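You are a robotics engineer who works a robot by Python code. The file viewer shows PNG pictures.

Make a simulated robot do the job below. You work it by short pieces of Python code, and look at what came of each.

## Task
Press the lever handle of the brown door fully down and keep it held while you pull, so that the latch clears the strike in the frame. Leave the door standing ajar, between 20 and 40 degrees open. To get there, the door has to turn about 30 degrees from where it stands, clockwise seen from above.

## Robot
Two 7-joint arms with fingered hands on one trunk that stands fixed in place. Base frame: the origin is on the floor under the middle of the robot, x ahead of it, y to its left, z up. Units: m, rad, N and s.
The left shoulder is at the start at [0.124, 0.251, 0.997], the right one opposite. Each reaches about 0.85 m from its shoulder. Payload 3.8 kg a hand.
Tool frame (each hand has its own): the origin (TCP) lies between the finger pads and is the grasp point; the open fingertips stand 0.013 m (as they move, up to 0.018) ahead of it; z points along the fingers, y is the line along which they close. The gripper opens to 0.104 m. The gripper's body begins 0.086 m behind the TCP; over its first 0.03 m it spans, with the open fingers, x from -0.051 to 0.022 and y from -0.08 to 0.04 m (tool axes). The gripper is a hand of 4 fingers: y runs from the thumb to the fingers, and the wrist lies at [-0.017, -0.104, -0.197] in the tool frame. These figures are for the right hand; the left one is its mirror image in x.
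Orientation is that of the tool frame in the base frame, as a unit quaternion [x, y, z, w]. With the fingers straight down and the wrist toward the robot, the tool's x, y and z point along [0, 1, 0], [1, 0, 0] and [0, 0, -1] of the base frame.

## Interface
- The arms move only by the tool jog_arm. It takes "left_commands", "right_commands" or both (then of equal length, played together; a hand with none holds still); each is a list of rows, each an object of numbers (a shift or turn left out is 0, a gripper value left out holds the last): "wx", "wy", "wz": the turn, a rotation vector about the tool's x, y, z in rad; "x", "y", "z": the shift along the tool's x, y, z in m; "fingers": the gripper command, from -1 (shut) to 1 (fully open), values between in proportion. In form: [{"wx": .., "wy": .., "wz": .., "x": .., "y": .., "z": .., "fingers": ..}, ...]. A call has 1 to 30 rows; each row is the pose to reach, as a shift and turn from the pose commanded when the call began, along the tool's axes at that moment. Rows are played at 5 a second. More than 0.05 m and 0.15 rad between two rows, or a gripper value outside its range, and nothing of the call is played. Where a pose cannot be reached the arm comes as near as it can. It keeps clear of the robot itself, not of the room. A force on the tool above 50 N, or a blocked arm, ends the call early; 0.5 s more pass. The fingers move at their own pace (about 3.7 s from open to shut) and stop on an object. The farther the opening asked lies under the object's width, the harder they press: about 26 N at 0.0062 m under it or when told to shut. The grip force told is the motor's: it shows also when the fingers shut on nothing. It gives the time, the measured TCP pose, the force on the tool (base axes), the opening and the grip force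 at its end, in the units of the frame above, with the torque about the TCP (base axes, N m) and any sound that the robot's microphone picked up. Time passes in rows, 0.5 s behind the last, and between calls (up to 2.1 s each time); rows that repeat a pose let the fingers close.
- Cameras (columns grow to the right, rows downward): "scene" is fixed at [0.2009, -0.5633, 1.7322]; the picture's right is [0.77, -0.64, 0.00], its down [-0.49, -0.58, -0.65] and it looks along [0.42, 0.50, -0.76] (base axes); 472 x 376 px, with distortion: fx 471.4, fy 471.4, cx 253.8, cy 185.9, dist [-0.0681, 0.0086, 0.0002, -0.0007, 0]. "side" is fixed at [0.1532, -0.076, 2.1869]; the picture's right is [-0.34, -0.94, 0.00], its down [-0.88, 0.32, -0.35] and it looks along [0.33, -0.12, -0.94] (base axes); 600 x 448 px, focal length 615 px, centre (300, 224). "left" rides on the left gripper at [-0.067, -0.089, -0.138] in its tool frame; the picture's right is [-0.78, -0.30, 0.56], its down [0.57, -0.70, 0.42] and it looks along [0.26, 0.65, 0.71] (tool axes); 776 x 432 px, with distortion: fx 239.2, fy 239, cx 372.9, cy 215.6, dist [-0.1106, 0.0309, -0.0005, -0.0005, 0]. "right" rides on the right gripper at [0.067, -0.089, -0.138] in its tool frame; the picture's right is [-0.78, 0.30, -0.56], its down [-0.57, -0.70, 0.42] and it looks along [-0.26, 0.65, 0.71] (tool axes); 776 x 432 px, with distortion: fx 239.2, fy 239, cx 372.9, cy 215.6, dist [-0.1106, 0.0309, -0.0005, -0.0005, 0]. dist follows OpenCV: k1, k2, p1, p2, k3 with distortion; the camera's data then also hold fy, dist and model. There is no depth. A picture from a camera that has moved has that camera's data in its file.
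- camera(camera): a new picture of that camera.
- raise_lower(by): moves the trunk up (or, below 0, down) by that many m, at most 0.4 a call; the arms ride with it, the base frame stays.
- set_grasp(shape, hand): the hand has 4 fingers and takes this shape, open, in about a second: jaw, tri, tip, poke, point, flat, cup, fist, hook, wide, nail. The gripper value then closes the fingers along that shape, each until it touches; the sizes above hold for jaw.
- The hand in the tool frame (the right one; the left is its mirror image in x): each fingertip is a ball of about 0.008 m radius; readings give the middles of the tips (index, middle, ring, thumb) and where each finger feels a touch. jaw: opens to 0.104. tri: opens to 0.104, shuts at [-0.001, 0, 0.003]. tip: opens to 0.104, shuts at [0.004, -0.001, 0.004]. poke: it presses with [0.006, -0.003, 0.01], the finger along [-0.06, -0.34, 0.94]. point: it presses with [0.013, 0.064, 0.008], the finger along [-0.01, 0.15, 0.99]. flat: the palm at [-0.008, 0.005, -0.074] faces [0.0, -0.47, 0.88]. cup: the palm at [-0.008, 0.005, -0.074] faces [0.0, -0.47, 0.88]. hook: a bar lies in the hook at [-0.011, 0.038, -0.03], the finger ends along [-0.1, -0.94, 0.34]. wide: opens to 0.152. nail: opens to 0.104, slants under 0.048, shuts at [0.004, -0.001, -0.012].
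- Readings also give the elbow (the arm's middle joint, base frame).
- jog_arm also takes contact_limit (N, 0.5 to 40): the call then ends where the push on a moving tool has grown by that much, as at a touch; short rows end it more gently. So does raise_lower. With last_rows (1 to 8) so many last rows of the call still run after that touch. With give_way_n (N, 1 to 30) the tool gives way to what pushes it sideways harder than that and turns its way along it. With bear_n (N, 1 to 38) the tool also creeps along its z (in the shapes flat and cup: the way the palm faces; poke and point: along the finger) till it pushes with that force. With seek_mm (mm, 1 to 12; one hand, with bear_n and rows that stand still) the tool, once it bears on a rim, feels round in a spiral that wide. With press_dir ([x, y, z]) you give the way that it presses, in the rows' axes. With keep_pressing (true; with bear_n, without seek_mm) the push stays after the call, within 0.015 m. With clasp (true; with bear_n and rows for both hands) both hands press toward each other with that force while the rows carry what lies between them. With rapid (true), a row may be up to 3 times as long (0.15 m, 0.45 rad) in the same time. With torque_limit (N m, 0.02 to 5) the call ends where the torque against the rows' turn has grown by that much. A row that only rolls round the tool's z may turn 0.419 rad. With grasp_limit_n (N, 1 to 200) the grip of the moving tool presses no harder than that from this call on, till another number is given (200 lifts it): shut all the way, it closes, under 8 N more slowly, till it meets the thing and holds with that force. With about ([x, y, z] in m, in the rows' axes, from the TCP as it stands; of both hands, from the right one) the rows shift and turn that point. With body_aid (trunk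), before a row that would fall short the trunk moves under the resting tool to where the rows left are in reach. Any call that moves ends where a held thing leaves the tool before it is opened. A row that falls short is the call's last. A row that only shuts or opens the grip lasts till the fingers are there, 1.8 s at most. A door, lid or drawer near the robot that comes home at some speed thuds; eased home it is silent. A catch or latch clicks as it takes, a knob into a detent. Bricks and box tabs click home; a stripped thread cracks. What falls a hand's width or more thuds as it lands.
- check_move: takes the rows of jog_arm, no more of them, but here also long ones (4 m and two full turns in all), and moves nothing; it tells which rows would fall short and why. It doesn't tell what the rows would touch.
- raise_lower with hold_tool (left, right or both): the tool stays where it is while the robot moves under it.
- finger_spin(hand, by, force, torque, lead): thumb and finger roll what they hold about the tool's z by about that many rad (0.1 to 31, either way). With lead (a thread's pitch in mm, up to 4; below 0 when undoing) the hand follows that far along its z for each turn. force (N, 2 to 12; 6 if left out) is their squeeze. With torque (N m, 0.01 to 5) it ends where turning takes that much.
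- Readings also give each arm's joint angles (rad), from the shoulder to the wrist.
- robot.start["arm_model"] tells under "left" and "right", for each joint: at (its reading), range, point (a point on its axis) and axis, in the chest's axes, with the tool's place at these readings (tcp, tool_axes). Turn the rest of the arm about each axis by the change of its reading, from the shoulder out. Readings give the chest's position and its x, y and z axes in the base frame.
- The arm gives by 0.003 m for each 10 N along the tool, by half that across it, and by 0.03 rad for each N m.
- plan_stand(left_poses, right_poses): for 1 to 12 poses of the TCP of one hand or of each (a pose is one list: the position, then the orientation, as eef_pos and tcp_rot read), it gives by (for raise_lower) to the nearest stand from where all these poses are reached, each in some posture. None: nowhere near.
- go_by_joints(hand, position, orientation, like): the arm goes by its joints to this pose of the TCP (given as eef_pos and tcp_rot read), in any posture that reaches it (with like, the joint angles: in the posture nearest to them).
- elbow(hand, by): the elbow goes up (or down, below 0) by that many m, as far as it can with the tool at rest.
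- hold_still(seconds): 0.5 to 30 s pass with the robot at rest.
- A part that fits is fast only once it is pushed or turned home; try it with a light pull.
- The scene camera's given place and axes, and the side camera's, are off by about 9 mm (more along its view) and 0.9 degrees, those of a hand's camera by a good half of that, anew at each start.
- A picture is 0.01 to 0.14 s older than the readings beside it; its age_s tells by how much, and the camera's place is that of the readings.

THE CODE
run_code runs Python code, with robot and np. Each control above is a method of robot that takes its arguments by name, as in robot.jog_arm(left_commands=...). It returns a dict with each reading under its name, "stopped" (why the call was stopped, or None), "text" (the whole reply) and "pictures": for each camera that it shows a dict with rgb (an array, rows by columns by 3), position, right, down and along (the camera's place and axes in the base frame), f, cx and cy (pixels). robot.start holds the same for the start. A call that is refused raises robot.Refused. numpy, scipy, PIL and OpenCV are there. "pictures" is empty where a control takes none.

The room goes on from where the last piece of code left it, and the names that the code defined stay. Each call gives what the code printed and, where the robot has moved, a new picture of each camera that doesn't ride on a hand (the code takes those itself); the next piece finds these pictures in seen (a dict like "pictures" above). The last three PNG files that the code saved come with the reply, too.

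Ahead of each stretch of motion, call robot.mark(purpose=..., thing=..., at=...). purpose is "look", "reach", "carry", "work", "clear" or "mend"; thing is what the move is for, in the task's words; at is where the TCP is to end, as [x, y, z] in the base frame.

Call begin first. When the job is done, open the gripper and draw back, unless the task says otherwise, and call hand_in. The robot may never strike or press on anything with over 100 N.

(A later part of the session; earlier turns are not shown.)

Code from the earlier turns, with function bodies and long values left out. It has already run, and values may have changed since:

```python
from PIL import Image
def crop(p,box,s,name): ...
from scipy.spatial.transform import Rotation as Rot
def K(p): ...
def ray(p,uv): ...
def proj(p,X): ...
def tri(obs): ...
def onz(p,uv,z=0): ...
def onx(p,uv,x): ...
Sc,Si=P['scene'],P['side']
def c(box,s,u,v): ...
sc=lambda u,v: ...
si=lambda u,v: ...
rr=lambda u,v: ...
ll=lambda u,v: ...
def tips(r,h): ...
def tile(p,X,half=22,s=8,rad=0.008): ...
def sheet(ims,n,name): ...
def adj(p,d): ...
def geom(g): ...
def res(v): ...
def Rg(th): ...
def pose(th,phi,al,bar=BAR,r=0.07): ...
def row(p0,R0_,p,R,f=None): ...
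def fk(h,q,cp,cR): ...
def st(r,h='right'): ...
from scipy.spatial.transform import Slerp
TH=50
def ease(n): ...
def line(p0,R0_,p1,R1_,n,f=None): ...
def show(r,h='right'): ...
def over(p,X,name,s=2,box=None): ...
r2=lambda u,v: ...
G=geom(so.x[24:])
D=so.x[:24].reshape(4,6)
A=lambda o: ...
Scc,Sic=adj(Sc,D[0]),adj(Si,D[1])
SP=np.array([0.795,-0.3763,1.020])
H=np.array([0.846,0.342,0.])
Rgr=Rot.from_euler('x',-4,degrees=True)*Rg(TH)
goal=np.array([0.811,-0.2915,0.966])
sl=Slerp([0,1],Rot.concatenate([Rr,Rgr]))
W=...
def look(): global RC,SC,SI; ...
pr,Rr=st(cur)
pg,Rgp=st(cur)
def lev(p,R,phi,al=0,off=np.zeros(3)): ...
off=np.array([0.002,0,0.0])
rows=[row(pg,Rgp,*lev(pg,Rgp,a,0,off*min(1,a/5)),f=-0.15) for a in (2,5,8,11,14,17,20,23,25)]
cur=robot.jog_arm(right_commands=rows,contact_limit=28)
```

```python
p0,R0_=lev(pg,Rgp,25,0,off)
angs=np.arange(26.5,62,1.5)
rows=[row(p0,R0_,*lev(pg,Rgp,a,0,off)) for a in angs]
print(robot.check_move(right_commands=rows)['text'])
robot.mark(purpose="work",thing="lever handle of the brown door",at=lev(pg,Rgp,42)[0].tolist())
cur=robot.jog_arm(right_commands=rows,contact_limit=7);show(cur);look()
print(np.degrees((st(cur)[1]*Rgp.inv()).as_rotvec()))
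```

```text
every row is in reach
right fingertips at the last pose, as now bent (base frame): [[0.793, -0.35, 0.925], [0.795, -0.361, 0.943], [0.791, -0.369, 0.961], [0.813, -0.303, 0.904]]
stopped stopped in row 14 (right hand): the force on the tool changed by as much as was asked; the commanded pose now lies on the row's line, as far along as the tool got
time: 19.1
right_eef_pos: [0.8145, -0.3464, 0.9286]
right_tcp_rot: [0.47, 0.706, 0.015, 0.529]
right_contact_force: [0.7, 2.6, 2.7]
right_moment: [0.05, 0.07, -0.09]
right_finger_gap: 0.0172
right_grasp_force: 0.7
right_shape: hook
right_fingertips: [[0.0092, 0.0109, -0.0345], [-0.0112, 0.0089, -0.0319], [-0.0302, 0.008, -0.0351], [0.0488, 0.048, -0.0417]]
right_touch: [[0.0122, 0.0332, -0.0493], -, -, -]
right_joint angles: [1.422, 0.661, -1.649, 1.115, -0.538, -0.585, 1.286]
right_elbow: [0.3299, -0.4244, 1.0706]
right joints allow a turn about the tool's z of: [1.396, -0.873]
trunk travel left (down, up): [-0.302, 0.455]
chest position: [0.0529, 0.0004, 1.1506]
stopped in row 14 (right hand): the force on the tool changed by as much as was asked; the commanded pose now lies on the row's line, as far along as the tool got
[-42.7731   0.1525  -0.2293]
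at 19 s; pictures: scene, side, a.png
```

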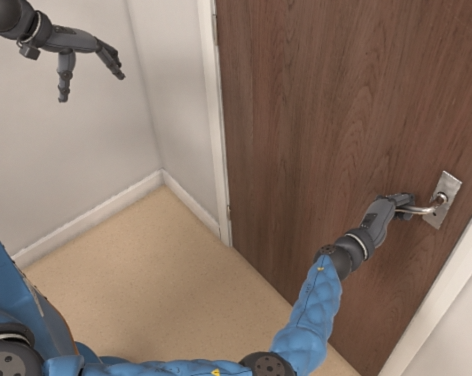

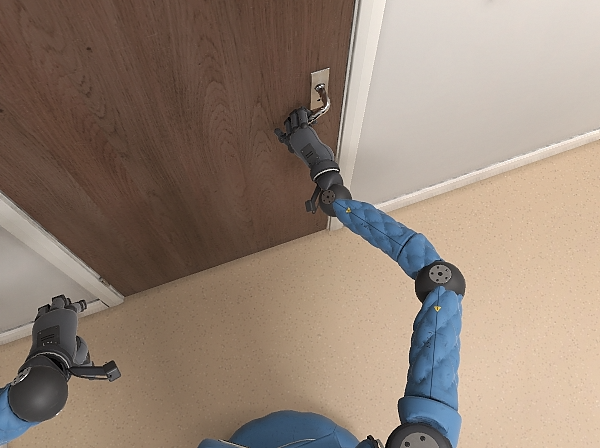

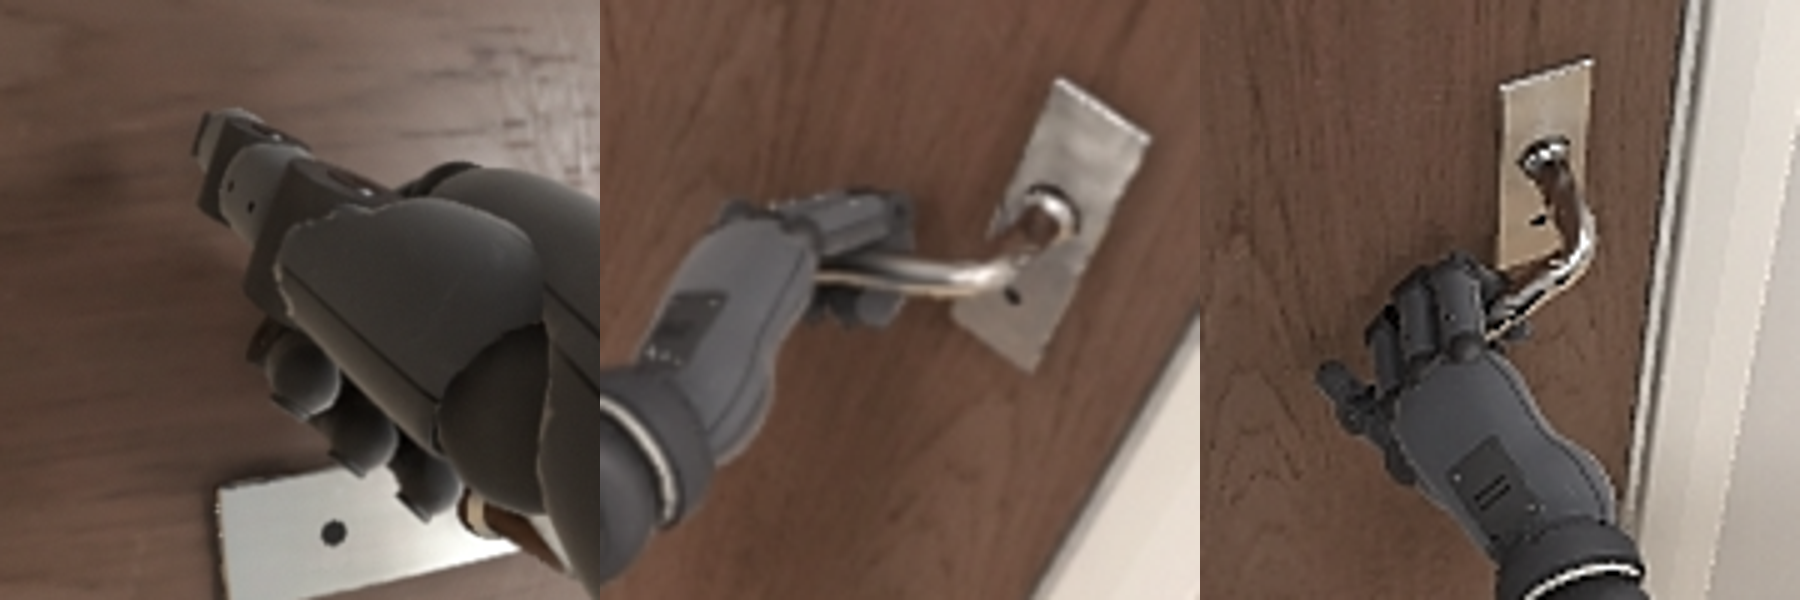

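```python
p0,R0_=st(cur)
PH=1.2
rows=[row(p0,R0_,*lev(p0,R0_,PH,al)) for al in (0,0.15,0.5,0.9,1.3,1.7,2.1,2.5,2.9,3.3,3.7,4.1)]
robot.mark(purpose="work",thing="lever handle of the brown door",at=lev(p0,R0_,PH,4.1)[0].tolist())
cur=robot.jog_arm(right_commands=rows,contact_limit=20);show(cur);look()
print(np.degrees((st(cur)[1]*Rgp.inv()).as_euler('xyz')))
```

```text
stopped None
time: 21.9
right_eef_pos: [0.7643, -0.3412, 0.9299]
right_tcp_rot: [0.492, 0.688, -0.008, 0.534]
right_contact_force: [-0.2, 3.6, 4.2]
right_moment: [0.12, 0.07, -0.06]
right_finger_gap: 0.0172
right_grasp_force: 0.4
right_shape: hook
right_fingertips: [[0.0092, 0.0109, -0.0345], [-0.0112, 0.0089, -0.0319], [-0.0302, 0.008, -0.0351], [0.0488, 0.048, -0.0417]]
right_touch: [[0.0119, 0.0335, -0.049], -, -, -]
right_joint angles: [1.4, 0.77, -1.649, 1.401, -0.433, -0.82, 1.14]
right_elbow: [0.3103, -0.4529, 1.0731]
right joints allow a turn about the tool's z of: [2.094, -1.047]
trunk travel left (down, up): [-0.302, 0.455]
chest position: [0.0522, 0.0007, 1.1504]
[-43.5292  -0.1931  -4.415 ]
at 22 s; pictures: scene, side, a.png
```

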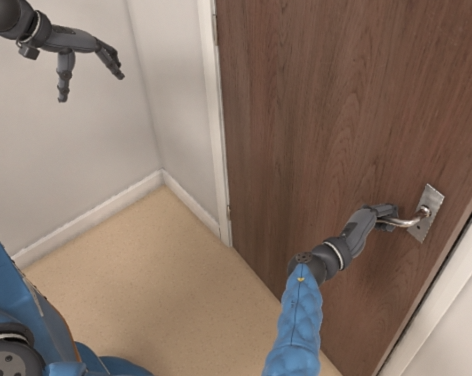

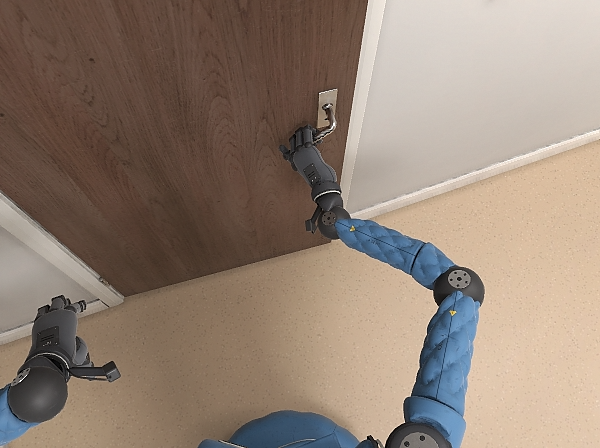

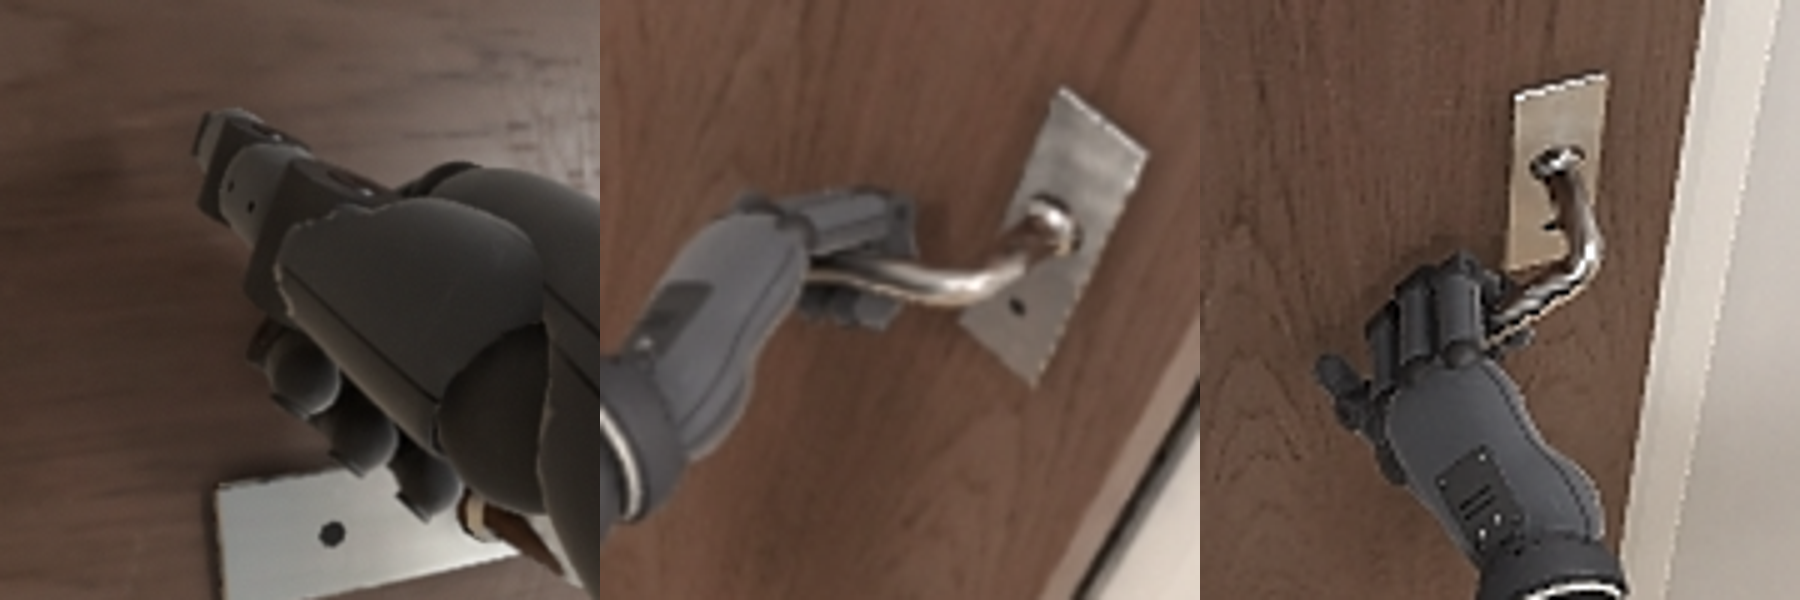

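```python
ims=[]
for q,cq in((SC,Scc),(SI,Sic)):
    for z in (0.22,1.0):
        X=np.array([[H[0],H[1],z+d] for d in(-.05,.05)])
        qq=dict(cq);qq['rgb']=q['rgb'];ims.append(tile(qq,X,28,8,0.004))
sheet(ims,2,'a.png')
p1,R1_=lev(p0,R0_,PH,4.1)
t=np.arange(1,25)/24;als=4.1+(30-4.1)*(3*t**2-2*t**3)
rows=[row(p1,R1_,*lev(p0,R0_,PH,al)) for al in als]
ex=[row(p1,R1_,*lev(p0,R0_,a,30)) for a in (-15,-30,-44)]
print(robot.check_move(right_commands=rows+ex)['text'])
```

```text
every row is in reach
right fingertips at the last pose, as now bent (base frame): [[0.49, -0.173, 1.004], [0.481, -0.191, 1.002], [0.468, -0.206, 1.004], [0.527, -0.146, 1.035]]
at 22 s; pictures: scene, side, a.png
```

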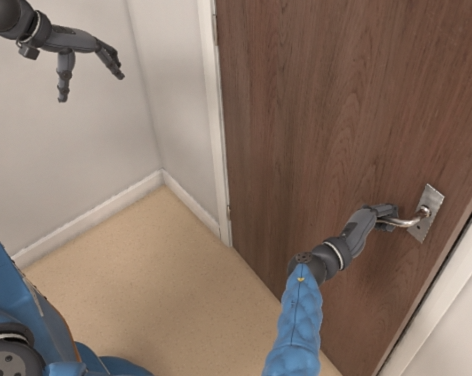

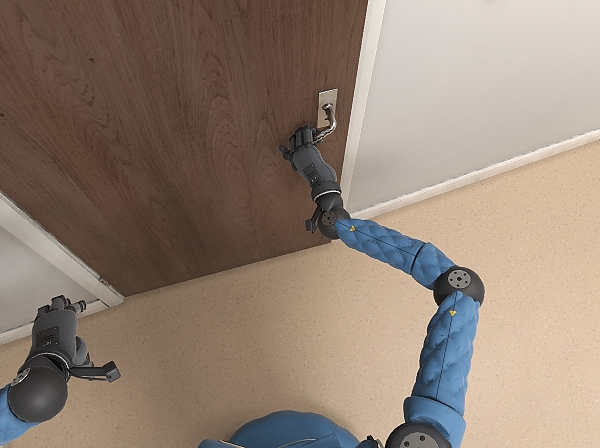

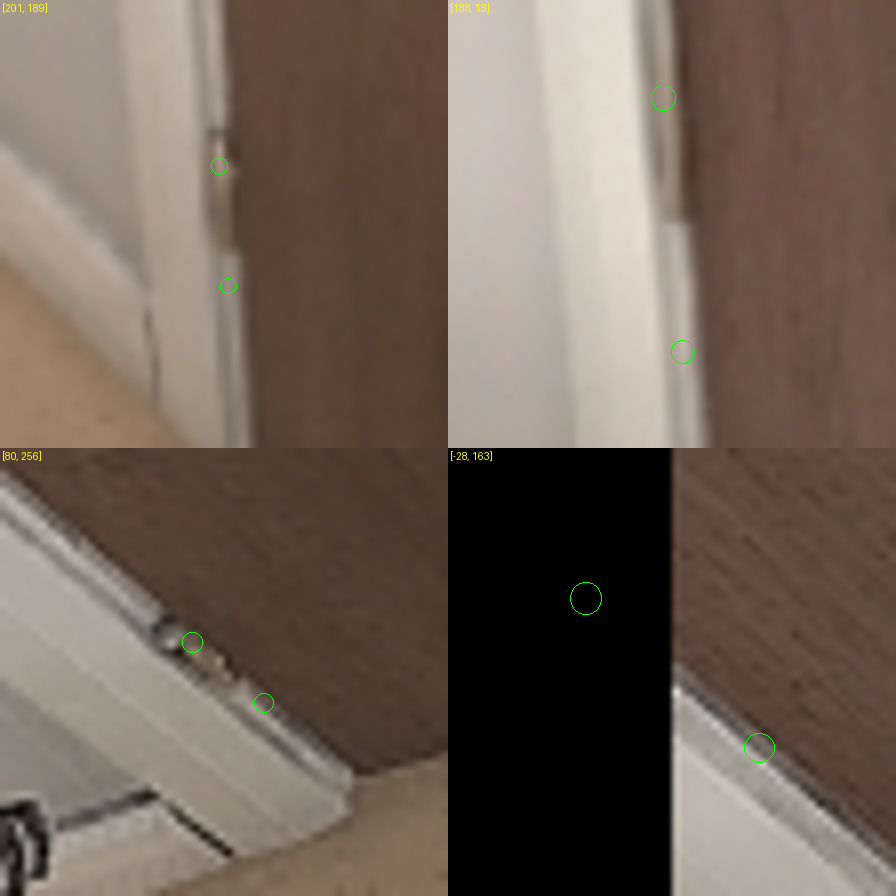

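```python
robot.mark(purpose="work",thing="brown door",at=lev(p0,R0_,PH,30)[0].tolist())
cur=robot.jog_arm(right_commands=rows);show(cur);look()
print(np.degrees((st(cur)[1]*Rgp.inv()).as_euler('xyz')))
```

```text
stopped None
time: 27.0
right_eef_pos: [0.4734, -0.2375, 0.9302]
right_tcp_rot: [0.63, 0.563, -0.131, 0.518]
right_contact_force: [2.9, 4.8, 5.7]
right_moment: [0.14, 0.05, -0.09]
right_finger_gap: 0.0173
right_grasp_force: 0.9
right_shape: hook
right_fingertips: [[0.009, 0.0111, -0.0339], [-0.0112, 0.0089, -0.0319], [-0.0302, 0.008, -0.0351], [0.0488, 0.048, -0.0417]]
right_touch: [[0.0117, 0.0326, -0.0501], -, -, -]
right_joint angles: [0.717, 0.553, -1.234, 2.264, -0.892, -2.004, 0.436]
right_elbow: [0.2364, -0.3969, 0.9138]
right joints allow a turn about the tool's z of: [1.571, -4.014]
trunk travel left (down, up): [-0.302, 0.455]
chest position: [0.0529, 0.0014, 1.151]
[-44.0983   0.0705 -30.098 ]
at 27 s; pictures: scene, side, a.png
```

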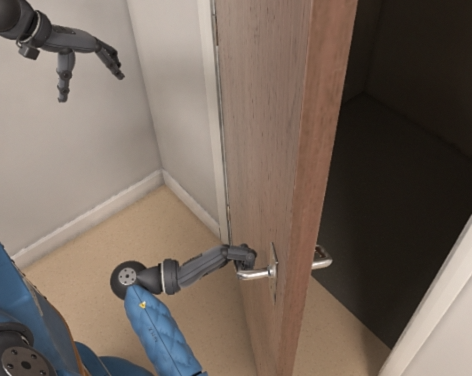

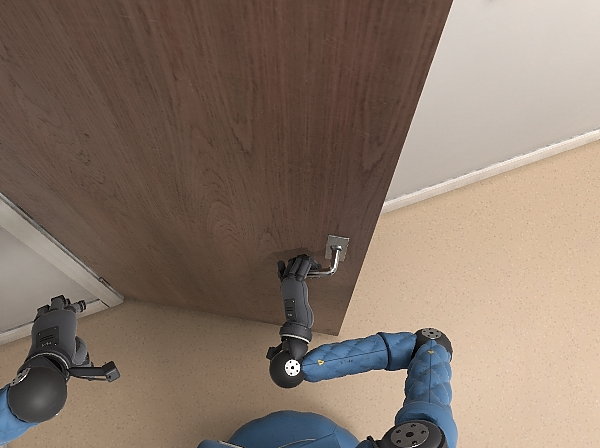

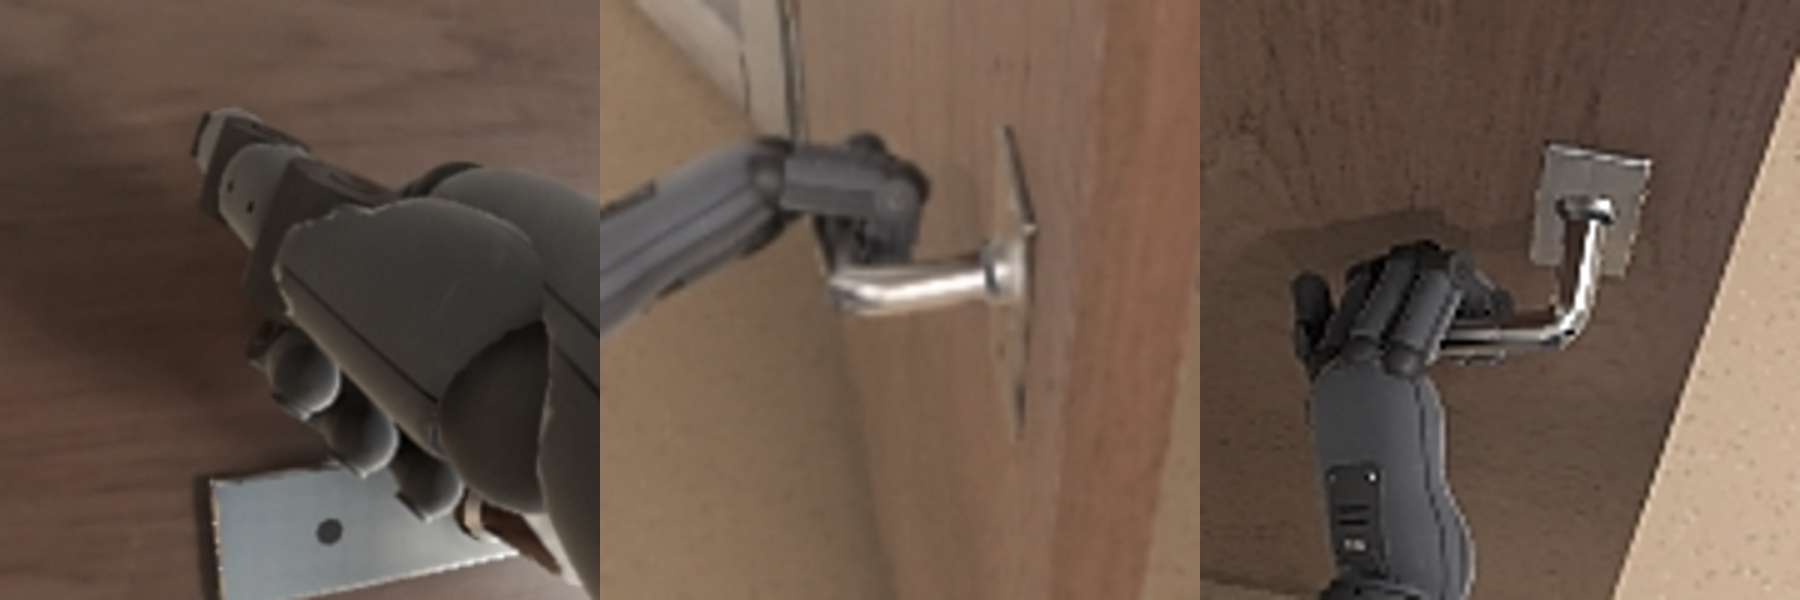

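```python
p2,R2_=st(cur)
t=np.arange(1,11)/10;phs=44*(1-(0.4*t+0.6*(3*t**2-2*t**3)))
up=[lev(pg,Rgp,a,30,np.array([0.003,0,0])) for a in phs]
rowsU=[row(p2,R2_,*q) for q in up];print(rowsU[0],lev(pg,Rgp,44,30,np.array([0.003,0,0]))[0]-p2)
pl0,Rl0=lev(pg,Rgp,0,30)
for pe,yaw,th in [([0.37,-0.24,1.10],-25,20),([0.37,-0.2,1.10],-30,15),([0.36,-0.3,1.08],-30,25),([0.39,-0.15,1.08],-30,35),([0.38,-0.2,1.14],-30,5),([0.36,-0.35,1.10],-30,10)]:
    Re=Rot.from_euler('z',yaw,degrees=True)*Rg(th)
    ex=[row(p2,R2_,pl0+[0,0,.05],Rl0),row(p2,R2_,np.array(pe),Re)]
    print(pe,(pe+Re.apply([-0.017,-0.104,-0.197])).round(2),robot.check_move(right_commands=rowsU+ex)['text'])
```

```text
{'x': 0.001834887126643579, 'y': -0.0036425438789519636, 'z': 0.004571252424664108, 'wx': -0.002104793945982355, 'wy': 0.029441506364349498, 'wz': 0.034472277465992865} [-0.0026 -0.0068 -0.0063]
[0.37, -0.24, 1.1] [ 0.21 -0.19  1.25] right hand would fall short: row 12 (row 12: joint 4 at its end (1 is at the shoulder); short by 0.12 m and 0.401 rad; the last pose is in reach with the trunk moved by -0.15 m; with body_aid the robot looks for a place from which the rows are in reach)
right fingertips at the last pose, as now bent (base frame): [[0.372, -0.235, 1.132], [0.362, -0.252, 1.129], [0.352, -0.27, 1.132], [0.418, -0.212, 1.152]]
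[0.37, -0.2, 1.1] [ 0.23 -0.14  1.26] right hand would fall short: row 12 (row 12: joint 4, 6 at its end (1 is at the shoulder); short by 0.099 m and 0.401 rad; the last pose is in reach with the trunk moved by -0.1 m; with body_aid the robot looks for a place from which the rows are in reach)
right fingertips at the last pose, as now bent (base frame): [[0.375, -0.197, 1.132], [0.364, -0.213, 1.13], [0.353, -0.23, 1.132], [0.425, -0.179, 1.149]]
[0.36, -0.3, 1.08] [ 0.2  -0.23  1.21] right hand would fall short: row 12 (row 12: joint 4 at its end (1 is at the shoulder); short by 0.146 m and 0.349 rad; the last pose is in reach with the trunk moved by -0.2 m; with body_aid the robot looks for a place from which the rows are in reach)
right fingertips at the last pose, as now bent (base frame): [[0.36, -0.293, 1.112], [0.349, -0.31, 1.109], [0.337, -0.326, 1.111], [0.406, -0.274, 1.135]]
[0.39, -0.15, 1.08] [ 0.21 -0.07  1.18] right hand would fall short: row 12 (row 12: joint 4, 6 at its end (1 is at the shoulder); short by 0.051 m and 0.105 rad; the last pose is in reach with the trunk moved by -0.1 m; with body_aid the robot looks for a place from which the rows are in reach)
right fingertips at the last pose, as now bent (base frame): [[0.385, -0.14, 1.111], [0.374, -0.157, 1.108], [0.362, -0.174, 1.11], [0.427, -0.119, 1.138]]
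[0.38, -0.2, 1.14] [ 0.27 -0.15  1.33] right hand would fall short: row 12 (row 12: the arm would meet the robot's body; short by 0.093 m and 0.436 rad; another posture of the arm reaches the last pose; with body_aid the robot looks for a place from which the rows are in reach)
right fingertips at the last pose, as now bent (base frame): [[0.391, -0.2, 1.171], [0.379, -0.216, 1.169], [0.368, -0.233, 1.172], [0.442, -0.183, 1.182]]
[0.36, -0.35, 1.1] [ 0.23 -0.3   1.28] right hand would fall short: row 12 (row 12: joint 4 at its end (1 is at the shoulder); short by 0.182 m and 0.576 rad; the last pose is in reach with the trunk moved by -0.1 m; with body_aid the robot looks for a place from which the rows are in reach)
right fingertips at the last pose, as now bent (base frame): [[0.368, -0.348, 1.132], [0.356, -0.365, 1.129], [0.345, -0.381, 1.132], [0.418, -0.331, 1.146]]
at 27 s; pictures: scene, side
```

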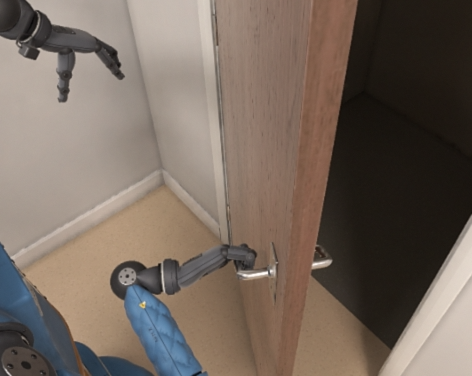

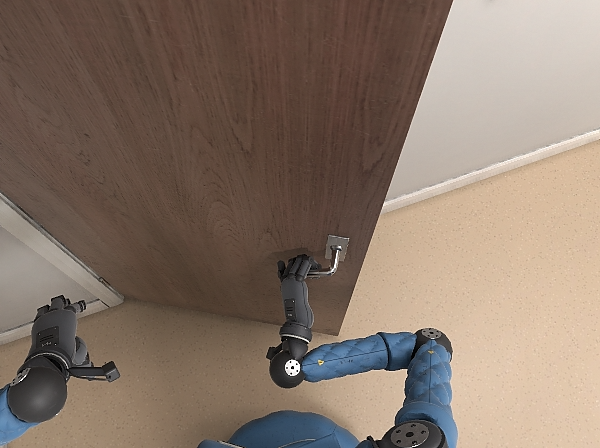

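```python
dp=p2-lev(pg,Rgp,44,30,np.array([0.003,0,0]))[0]
rowsU=[row(p2,R2_,q[0]+dp*a/44,q[1]) for q,a in zip(up,phs)]
for pe,yaw,th in [([0.43,-0.03,1.04],10,50),([0.44,-0.04,1.04],5,50),([0.45,-0.02,1.04],10,50),([0.43,-0.06,1.03],0,55),([0.46,-0.04,1.04],0,50)]:
    Re=Rot.from_euler('z',yaw,degrees=True)*Rg(th)
    ex=[row(p2,R2_,pl0+[0,0,.055],Rl0),row(p2,R2_,np.array(pe),Re)]
    print(pe,(pe+Re.apply([-0.017,-0.104,-0.197])).round(2),robot.check_move(right_commands=rowsU+ex)['text'])
def dpt(X,phi,al): return lev(np.array(X),Rot.identity(),phi,al)[0]
X=[dpt(G[k],0,30.2) for k in('pTL','pTR','pBL','pBR','rose','elbow','dL','dH')]+[dpt([.793,-.317,1.024],a,30.2) for a in(30,40,50)]
q=dict(Sic);q['rgb']=SI['rgb'];over(q,X,'a.png',7,(250,220,380,350))
print(fk('right',cur['right_joint angles'],np.array(cur['chest position']),np.array(cur['chest axes']).T)[2])
```

```text
[0.43, -0.03, 1.04] [ 0.22 -0.08  1.09] right hand would fall short: row 12 (row 12: joint 4 at its end (1 is at the shoulder); short by 0.079 m and 0.314 rad; the last pose is in reach with the trunk moved by 0.1 m; with body_aid the robot looks for a place from which the rows are in reach)
right fingertips at the last pose, as now bent (base frame): [[0.41, -0.028, 1.067], [0.413, -0.048, 1.064], [0.414, -0.068, 1.065], [0.42, 0.014, 1.1]]
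[0.44, -0.04, 1.04] [ 0.22 -0.08  1.09] right hand would fall short: row 12 (row 12: joint 4 at its end (1 is at the shoulder); short by 0.043 m and 0.175 rad; the last pose is in reach with the trunk moved by 0.1 m; with body_aid the robot looks for a place from which the rows are in reach)
right fingertips at the last pose, as now bent (base frame): [[0.42, -0.036, 1.067], [0.422, -0.056, 1.064], [0.421, -0.076, 1.065], [0.435, 0.005, 1.1]]
[0.45, -0.02, 1.04] [ 0.24 -0.07  1.09] every row is in reach
right fingertips at the last pose, as now bent (base frame): [[0.43, -0.018, 1.067], [0.434, -0.038, 1.064], [0.434, -0.058, 1.065], [0.44, 0.024, 1.1]]
[0.43, -0.06, 1.03] [ 0.21 -0.08  1.06] right hand would fall short: row 12 (row 12: the arm would meet the robot's body; short by 0.05 m and 0.192 rad; the last pose is in reach with the trunk moved by 0.15 m; with body_aid the robot looks for a place from which the rows are in reach)
right fingertips at the last pose, as now bent (base frame): [[0.408, -0.055, 1.055], [0.409, -0.075, 1.052], [0.406, -0.095, 1.053], [0.423, -0.015, 1.09]]
[0.46, -0.04, 1.04] [ 0.24 -0.06  1.09] every row is in reach
right fingertips at the last pose, as now bent (base frame): [[0.441, -0.035, 1.067], [0.441, -0.055, 1.064], [0.438, -0.075, 1.065], [0.459, 0.005, 1.1]]
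[[ 0.0683 -0.1789  1.1495]
 [ 0.0683 -0.248   1.1496]
 [ 0.114  -0.299   1.0813]
 [ 0.237  -0.3942  0.9152]
 [ 0.2698 -0.3002  0.9209]
 [ 0.2944 -0.1071  0.9764]
 [ 0.3407 -0.1366  0.9746]]
at 27 s; pictures: scene, side, a.png
```

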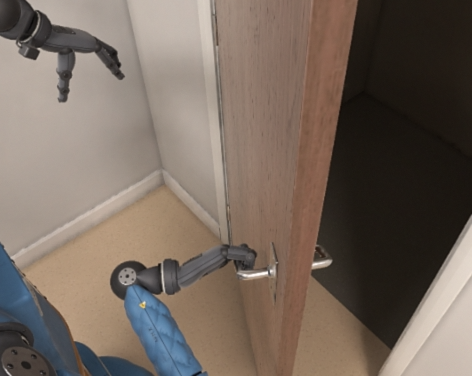

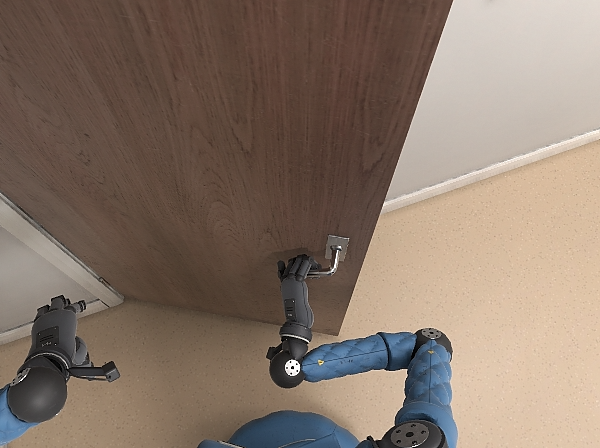

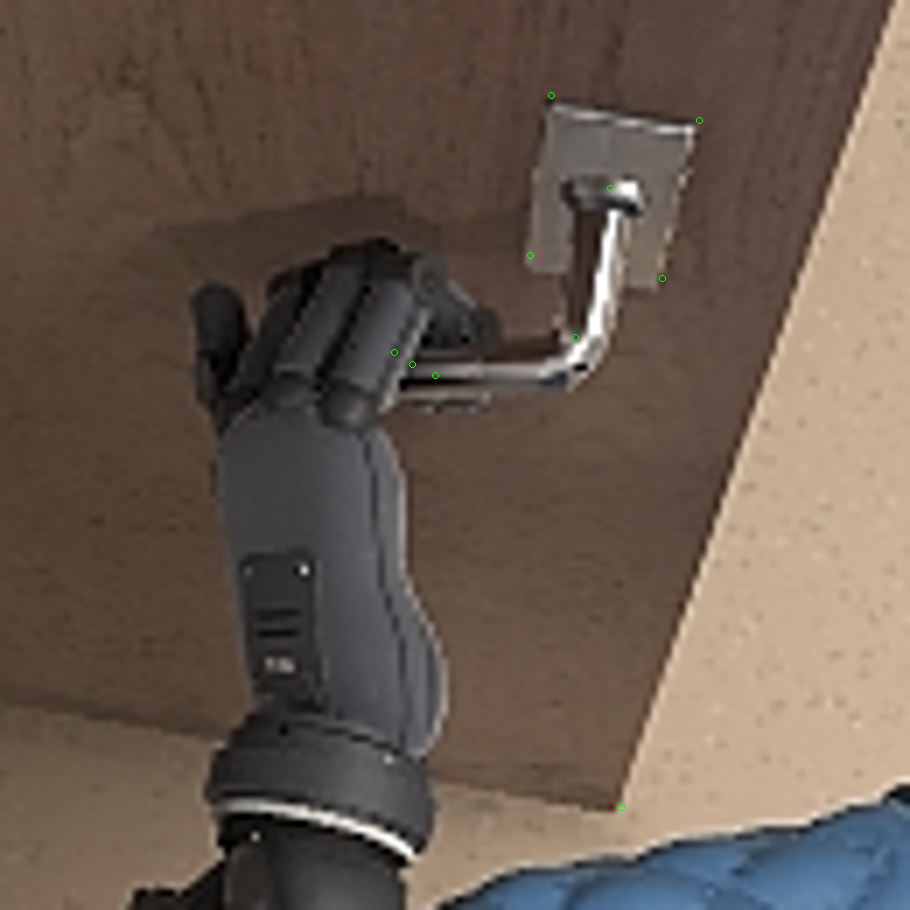

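```python
robot.mark(purpose="work",thing="lever handle of the brown door",at=up[-1][0].tolist())
cur=robot.jog_arm(right_commands=rowsU);show(cur)
if cur['stopped'] is None:
    p3,R3=st(cur);pl0,Rl0=lev(pg,Rgp,0,30,np.array([-0.001,0,0.001]))
    robot.mark(purpose="clear",thing="lever handle of the brown door",at=pl0.tolist())
    cur=robot.jog_arm(right_commands=[row(p3,R3,p3+(pl0-p3)*s,R3,1) for s in(.1,.4,.7,1)]);show(cur)
look();print(pl0)
```

```text
stopped None
time: 29.5
right_eef_pos: [0.4989, -0.1963, 0.9644]
right_tcp_rot: [0.777, 0.468, 0.177, 0.381]
right_contact_force: [0.3, 1.5, 1.9]
right_moment: [-0.06, 0.06, 0.0]
right_finger_gap: 0.0167
right_grasp_force: 0.9
right_shape: hook
right_fingertips: [[0.0092, 0.0101, -0.0355], [-0.0112, 0.0089, -0.0319], [-0.0302, 0.008, -0.0351], [0.0488, 0.048, -0.0417]]
right_touch: [-, -, [-0.0337, 0.0298, -0.0559], [0.0365, 0.0221, -0.0486]]
right_joint angles: [0.429, 0.279, -0.827, 2.292, -1.052, -1.67, 0.834]
right_elbow: [0.182, -0.3202, 0.8541]
right joints allow a turn about the tool's z of: [1.047, -5.76]
trunk travel left (down, up): [-0.302, 0.455]
chest position: [0.0525, 0.0009, 1.1513]
stopped None
time: 31.9
right_eef_pos: [0.4996, -0.1891, 0.9677]
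right_tcp_rot: [0.777, 0.467, 0.179, 0.382]
right_contact_force: [-0.6, 0.7, 0.1]
right_moment: [0.01, 0.01, 0.0]
right_finger_gap: 0.0398
right_grasp_force: 0.1
right_shape: hook
right_fingertips: [[0.0097, 0.0335, -0.0158], [-0.0116, 0.037, -0.0094], [-0.0322, 0.0308, -0.0147], [0.051, 0.0476, -0.0409]]
right_touch: [-, -, -, [0.0314, 0.029, -0.049]]
right_joint angles: [0.435, 0.257, -0.84, 2.285, -1.07, -1.677, 0.826]
right_elbow: [0.1822, -0.314, 0.8503]
right joints allow a turn about the tool's z of: [1.047, -5.76]
trunk travel left (down, up): [-0.302, 0.455]
chest position: [0.0521, 0.0011, 1.1509]
heard: thud
[ 0.4974 -0.1901  0.9678]
at 32 s; pictures: scene, side, a.png
```

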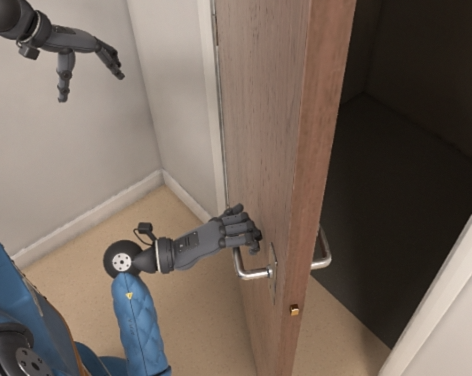

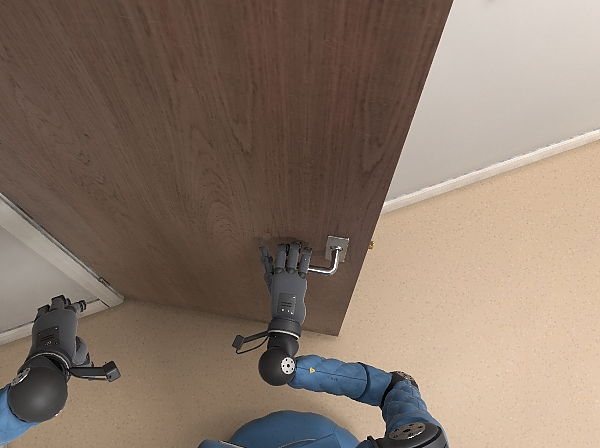

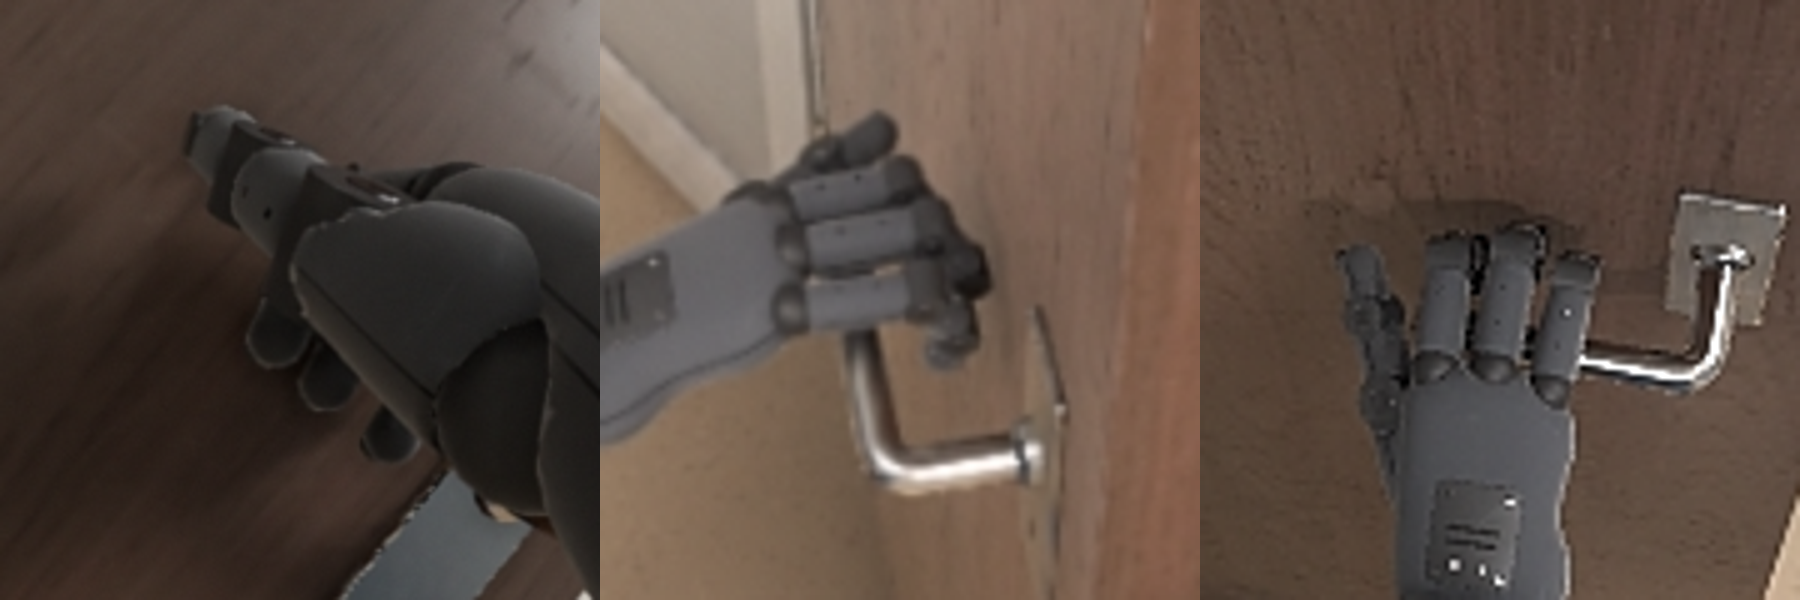

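```python
from scipy.interpolate import PchipInterpolator
p4,R4=st(cur)
nd=np.array([-.866,.5,0]);td=np.array([.5,.866,0]);ez=np.array([0,0,1.])
pe=np.array([0.455,-0.035,1.04]);Re=Rg(50)
kn=[0,2,4,6,11]
Pk=np.array([p4,p4+.003*nd+.008*td+.022*ez,p4+.007*nd+.022*td+.055*ez,p4+.035*nd+.05*td+.068*ez,pe])
f=PchipInterpolator(kn,Pk);g=PchipInterpolator(kn,[0,0,0,.2,1]);sl=Slerp([0,1],Rot.concatenate([R4,Re]))
rows=[row(p4,R4,f(i),sl(float(np.clip(g(i),0,1))),1) for i in range(1,12)]
ck=robot.check_move(right_commands=rows)['text'];print(ck)
if ck.startswith('every'):
    robot.mark(purpose="clear",thing="lever handle of the brown door",at=pe.tolist())
    cur=robot.jog_arm(right_commands=rows);print(cur['text']);look()
    Image.fromarray(RC['rgb']).save('b.png')
    X=[dpt(G[k],0,30.3) for k in('pTL','pTR','pBL','pBR','rose','elbow','tip','dL','dH')]
    q=dict(Sic);q['rgb']=SI['rgb'];over(q,X,'a.png',7,(250,220,380,350))
```

```text
right hand would fall short: row 11 (row 11: the arm would meet the robot's body; short by 0.004 m and 0.017 rad; the last pose is in reach with the trunk moved by -0.05 m; with body_aid the robot looks for a place from which the rows are in reach)
right fingertips at the last pose, as now bent (base frame): [[0.464, -0.026, 1.075], [0.47, -0.047, 1.074], [0.463, -0.069, 1.072], [0.454, 0.015, 1.102]]
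at 32 s; pictures: scene, side
```

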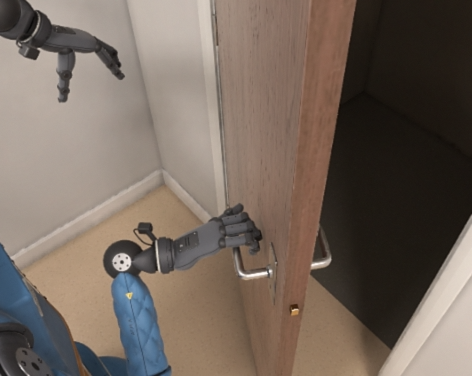

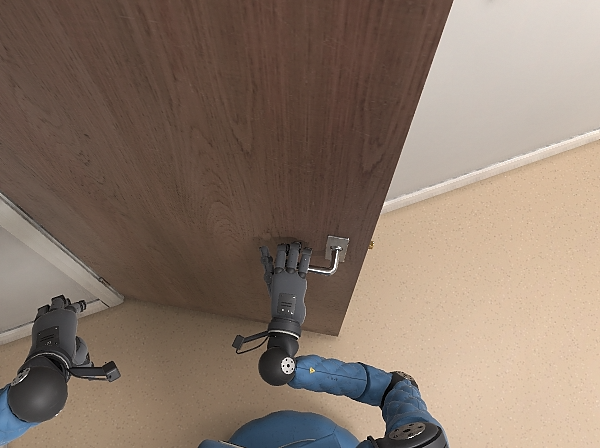

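```python
pe=np.array([0.478,-0.025,1.04]);Re=Rot.from_euler('z',12,degrees=True)*Rg(50)
kn=[0,2,4,6,12]
Pk=np.array([p4,p4+.003*nd+.008*td+.022*ez,p4+.007*nd+.022*td+.055*ez,p4+.03*nd+.055*td+.068*ez,pe])
f=PchipInterpolator(kn,Pk);g=PchipInterpolator(kn,[0,0,0,.18,1]);sl=Slerp([0,1],Rot.concatenate([R4,Re]))
rows=[row(p4,R4,f(i),sl(float(np.clip(g(i),0,1))),1) for i in list(range(1,11))+[10.9,11.6,12]]
ck=robot.check_move(right_commands=rows)['text'];print(ck)
if ck.startswith('every'):
    robot.mark(purpose="clear",thing="lever handle of the brown door",at=pe.tolist())
    cur=robot.jog_arm(right_commands=rows);print(cur['text']);look()
    Image.fromarray(RC['rgb']).save('b.png')
    X=[dpt(G[k],0,30.3) for k in('pTL','pTR','pBL','pBR','rose','elbow','tip','dL','dH')]
    q=dict(Sic);q['rgb']=SI['rgb'];over(q,X,'a.png',7,(250,220,380,350))
```

```text
every row is in reach
right fingertips at the last pose, as now bent (base frame): [[0.485, -0.014, 1.076], [0.495, -0.033, 1.074], [0.492, -0.056, 1.073], [0.466, 0.024, 1.102]]
time: 35.0
left_eef_pos: [0.4383, 0.2014, 1.1609]
left_tcp_rot: [0.707, 0.708, -0.001, -0.001]
left_contact_force: [0.1, 0.1, 0.9]
left_moment: [0.01, -0.02, 0.04]
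left_finger_gap: 0.1035
left_grasp_force: 0.0
left_shape: jaw
left_fingertips: [[-0.012, 0.0594, 0.003], [0.0113, 0.0601, 0.0037], [0.0353, 0.0598, -0.0001], [0.0, -0.0597, 0.0006]]
left_joint angles: [2.073, 0.901, -1.222, 2.19, 1.51, -1.778, 1.255]
left_elbow: [0.27, 0.4835, 1.2423]
right_eef_pos: [0.4773, -0.0244, 1.0386]
right_tcp_rot: [0.57, 0.704, 0.329, 0.268]
right_contact_force: [-0.8, -0.3, -0.5]
right_moment: [-0.01, -0.02, 0.02]
right_finger_gap: 0.0398
right_grasp_force: 0.0
right_shape: hook
right_fingertips: [[0.0097, 0.0335, -0.0158], [-0.0116, 0.037, -0.0094], [-0.0322, 0.0308, -0.0147], [0.0494, 0.0479, -0.0412]]
right_joint angles: [0.63, 0.232, -0.939, 2.464, -0.51, -1.449, 0.717]
right_elbow: [0.2365, -0.2986, 0.878]
right joints allow a turn about the tool's z of: [0.698, -5.934]
trunk travel left (down, up): [-0.302, 0.455]
chest position: [0.052, 0.0012, 1.1514]
chest axes: [[0.9915, -0.0001, -0.1302], [0.0, 1.0, -0.0007], [0.1302, 0.0007, 0.9915]]
at 35 s; pictures: scene, side, b.png, a.png
```

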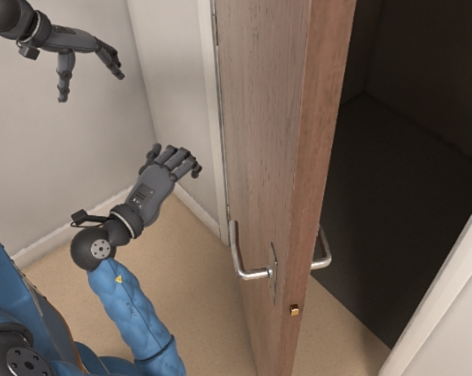

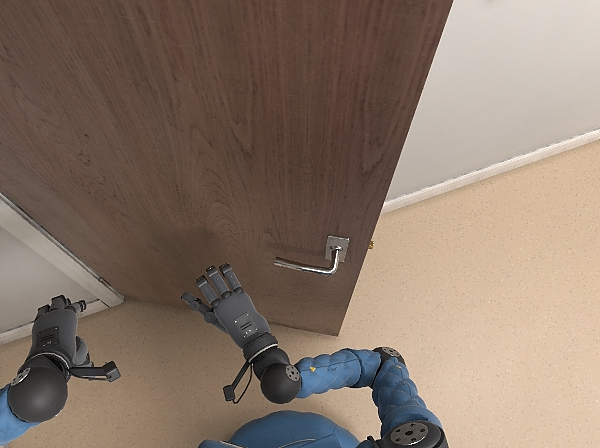

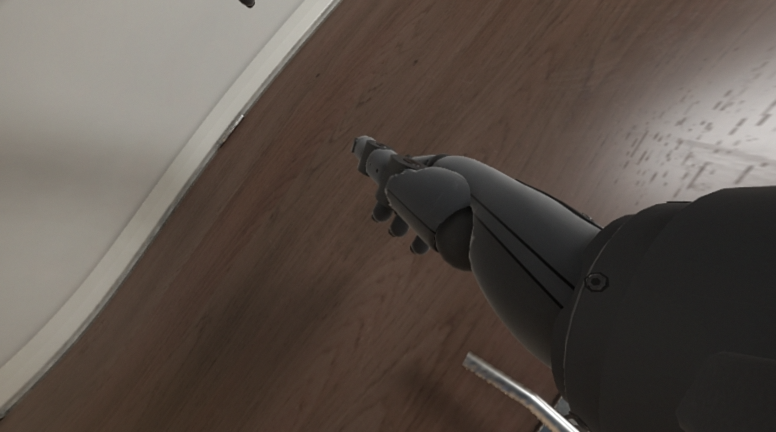

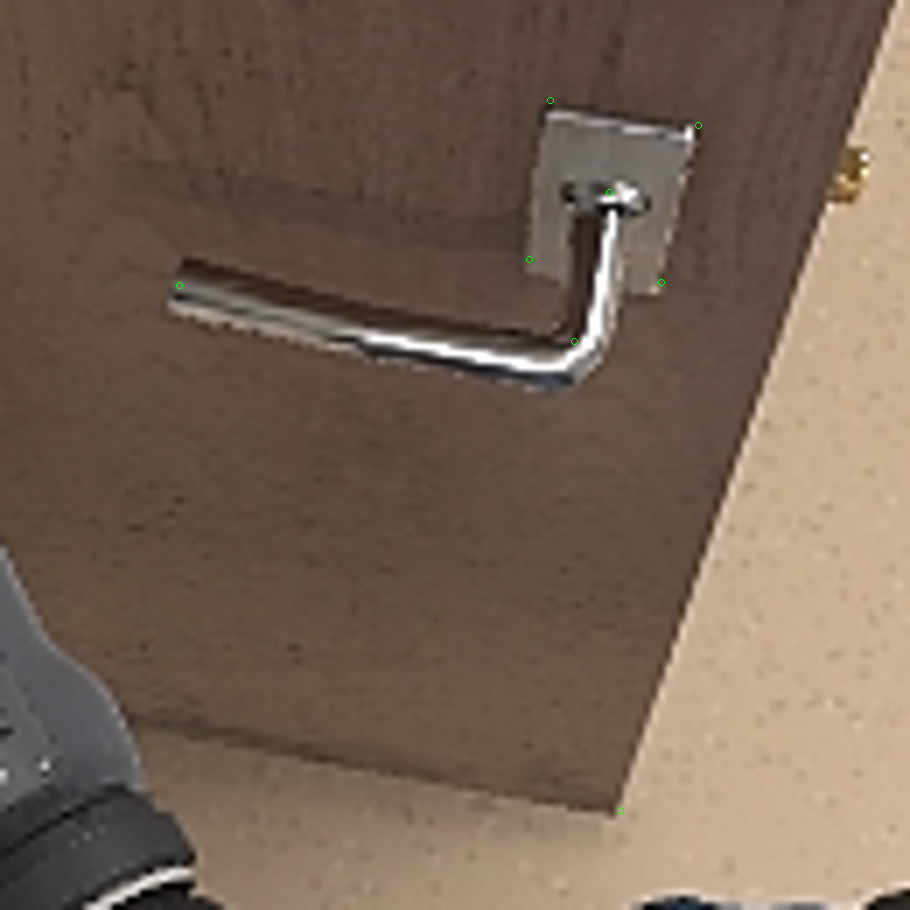

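Request:
hand_in()

```text
Handed in.
```

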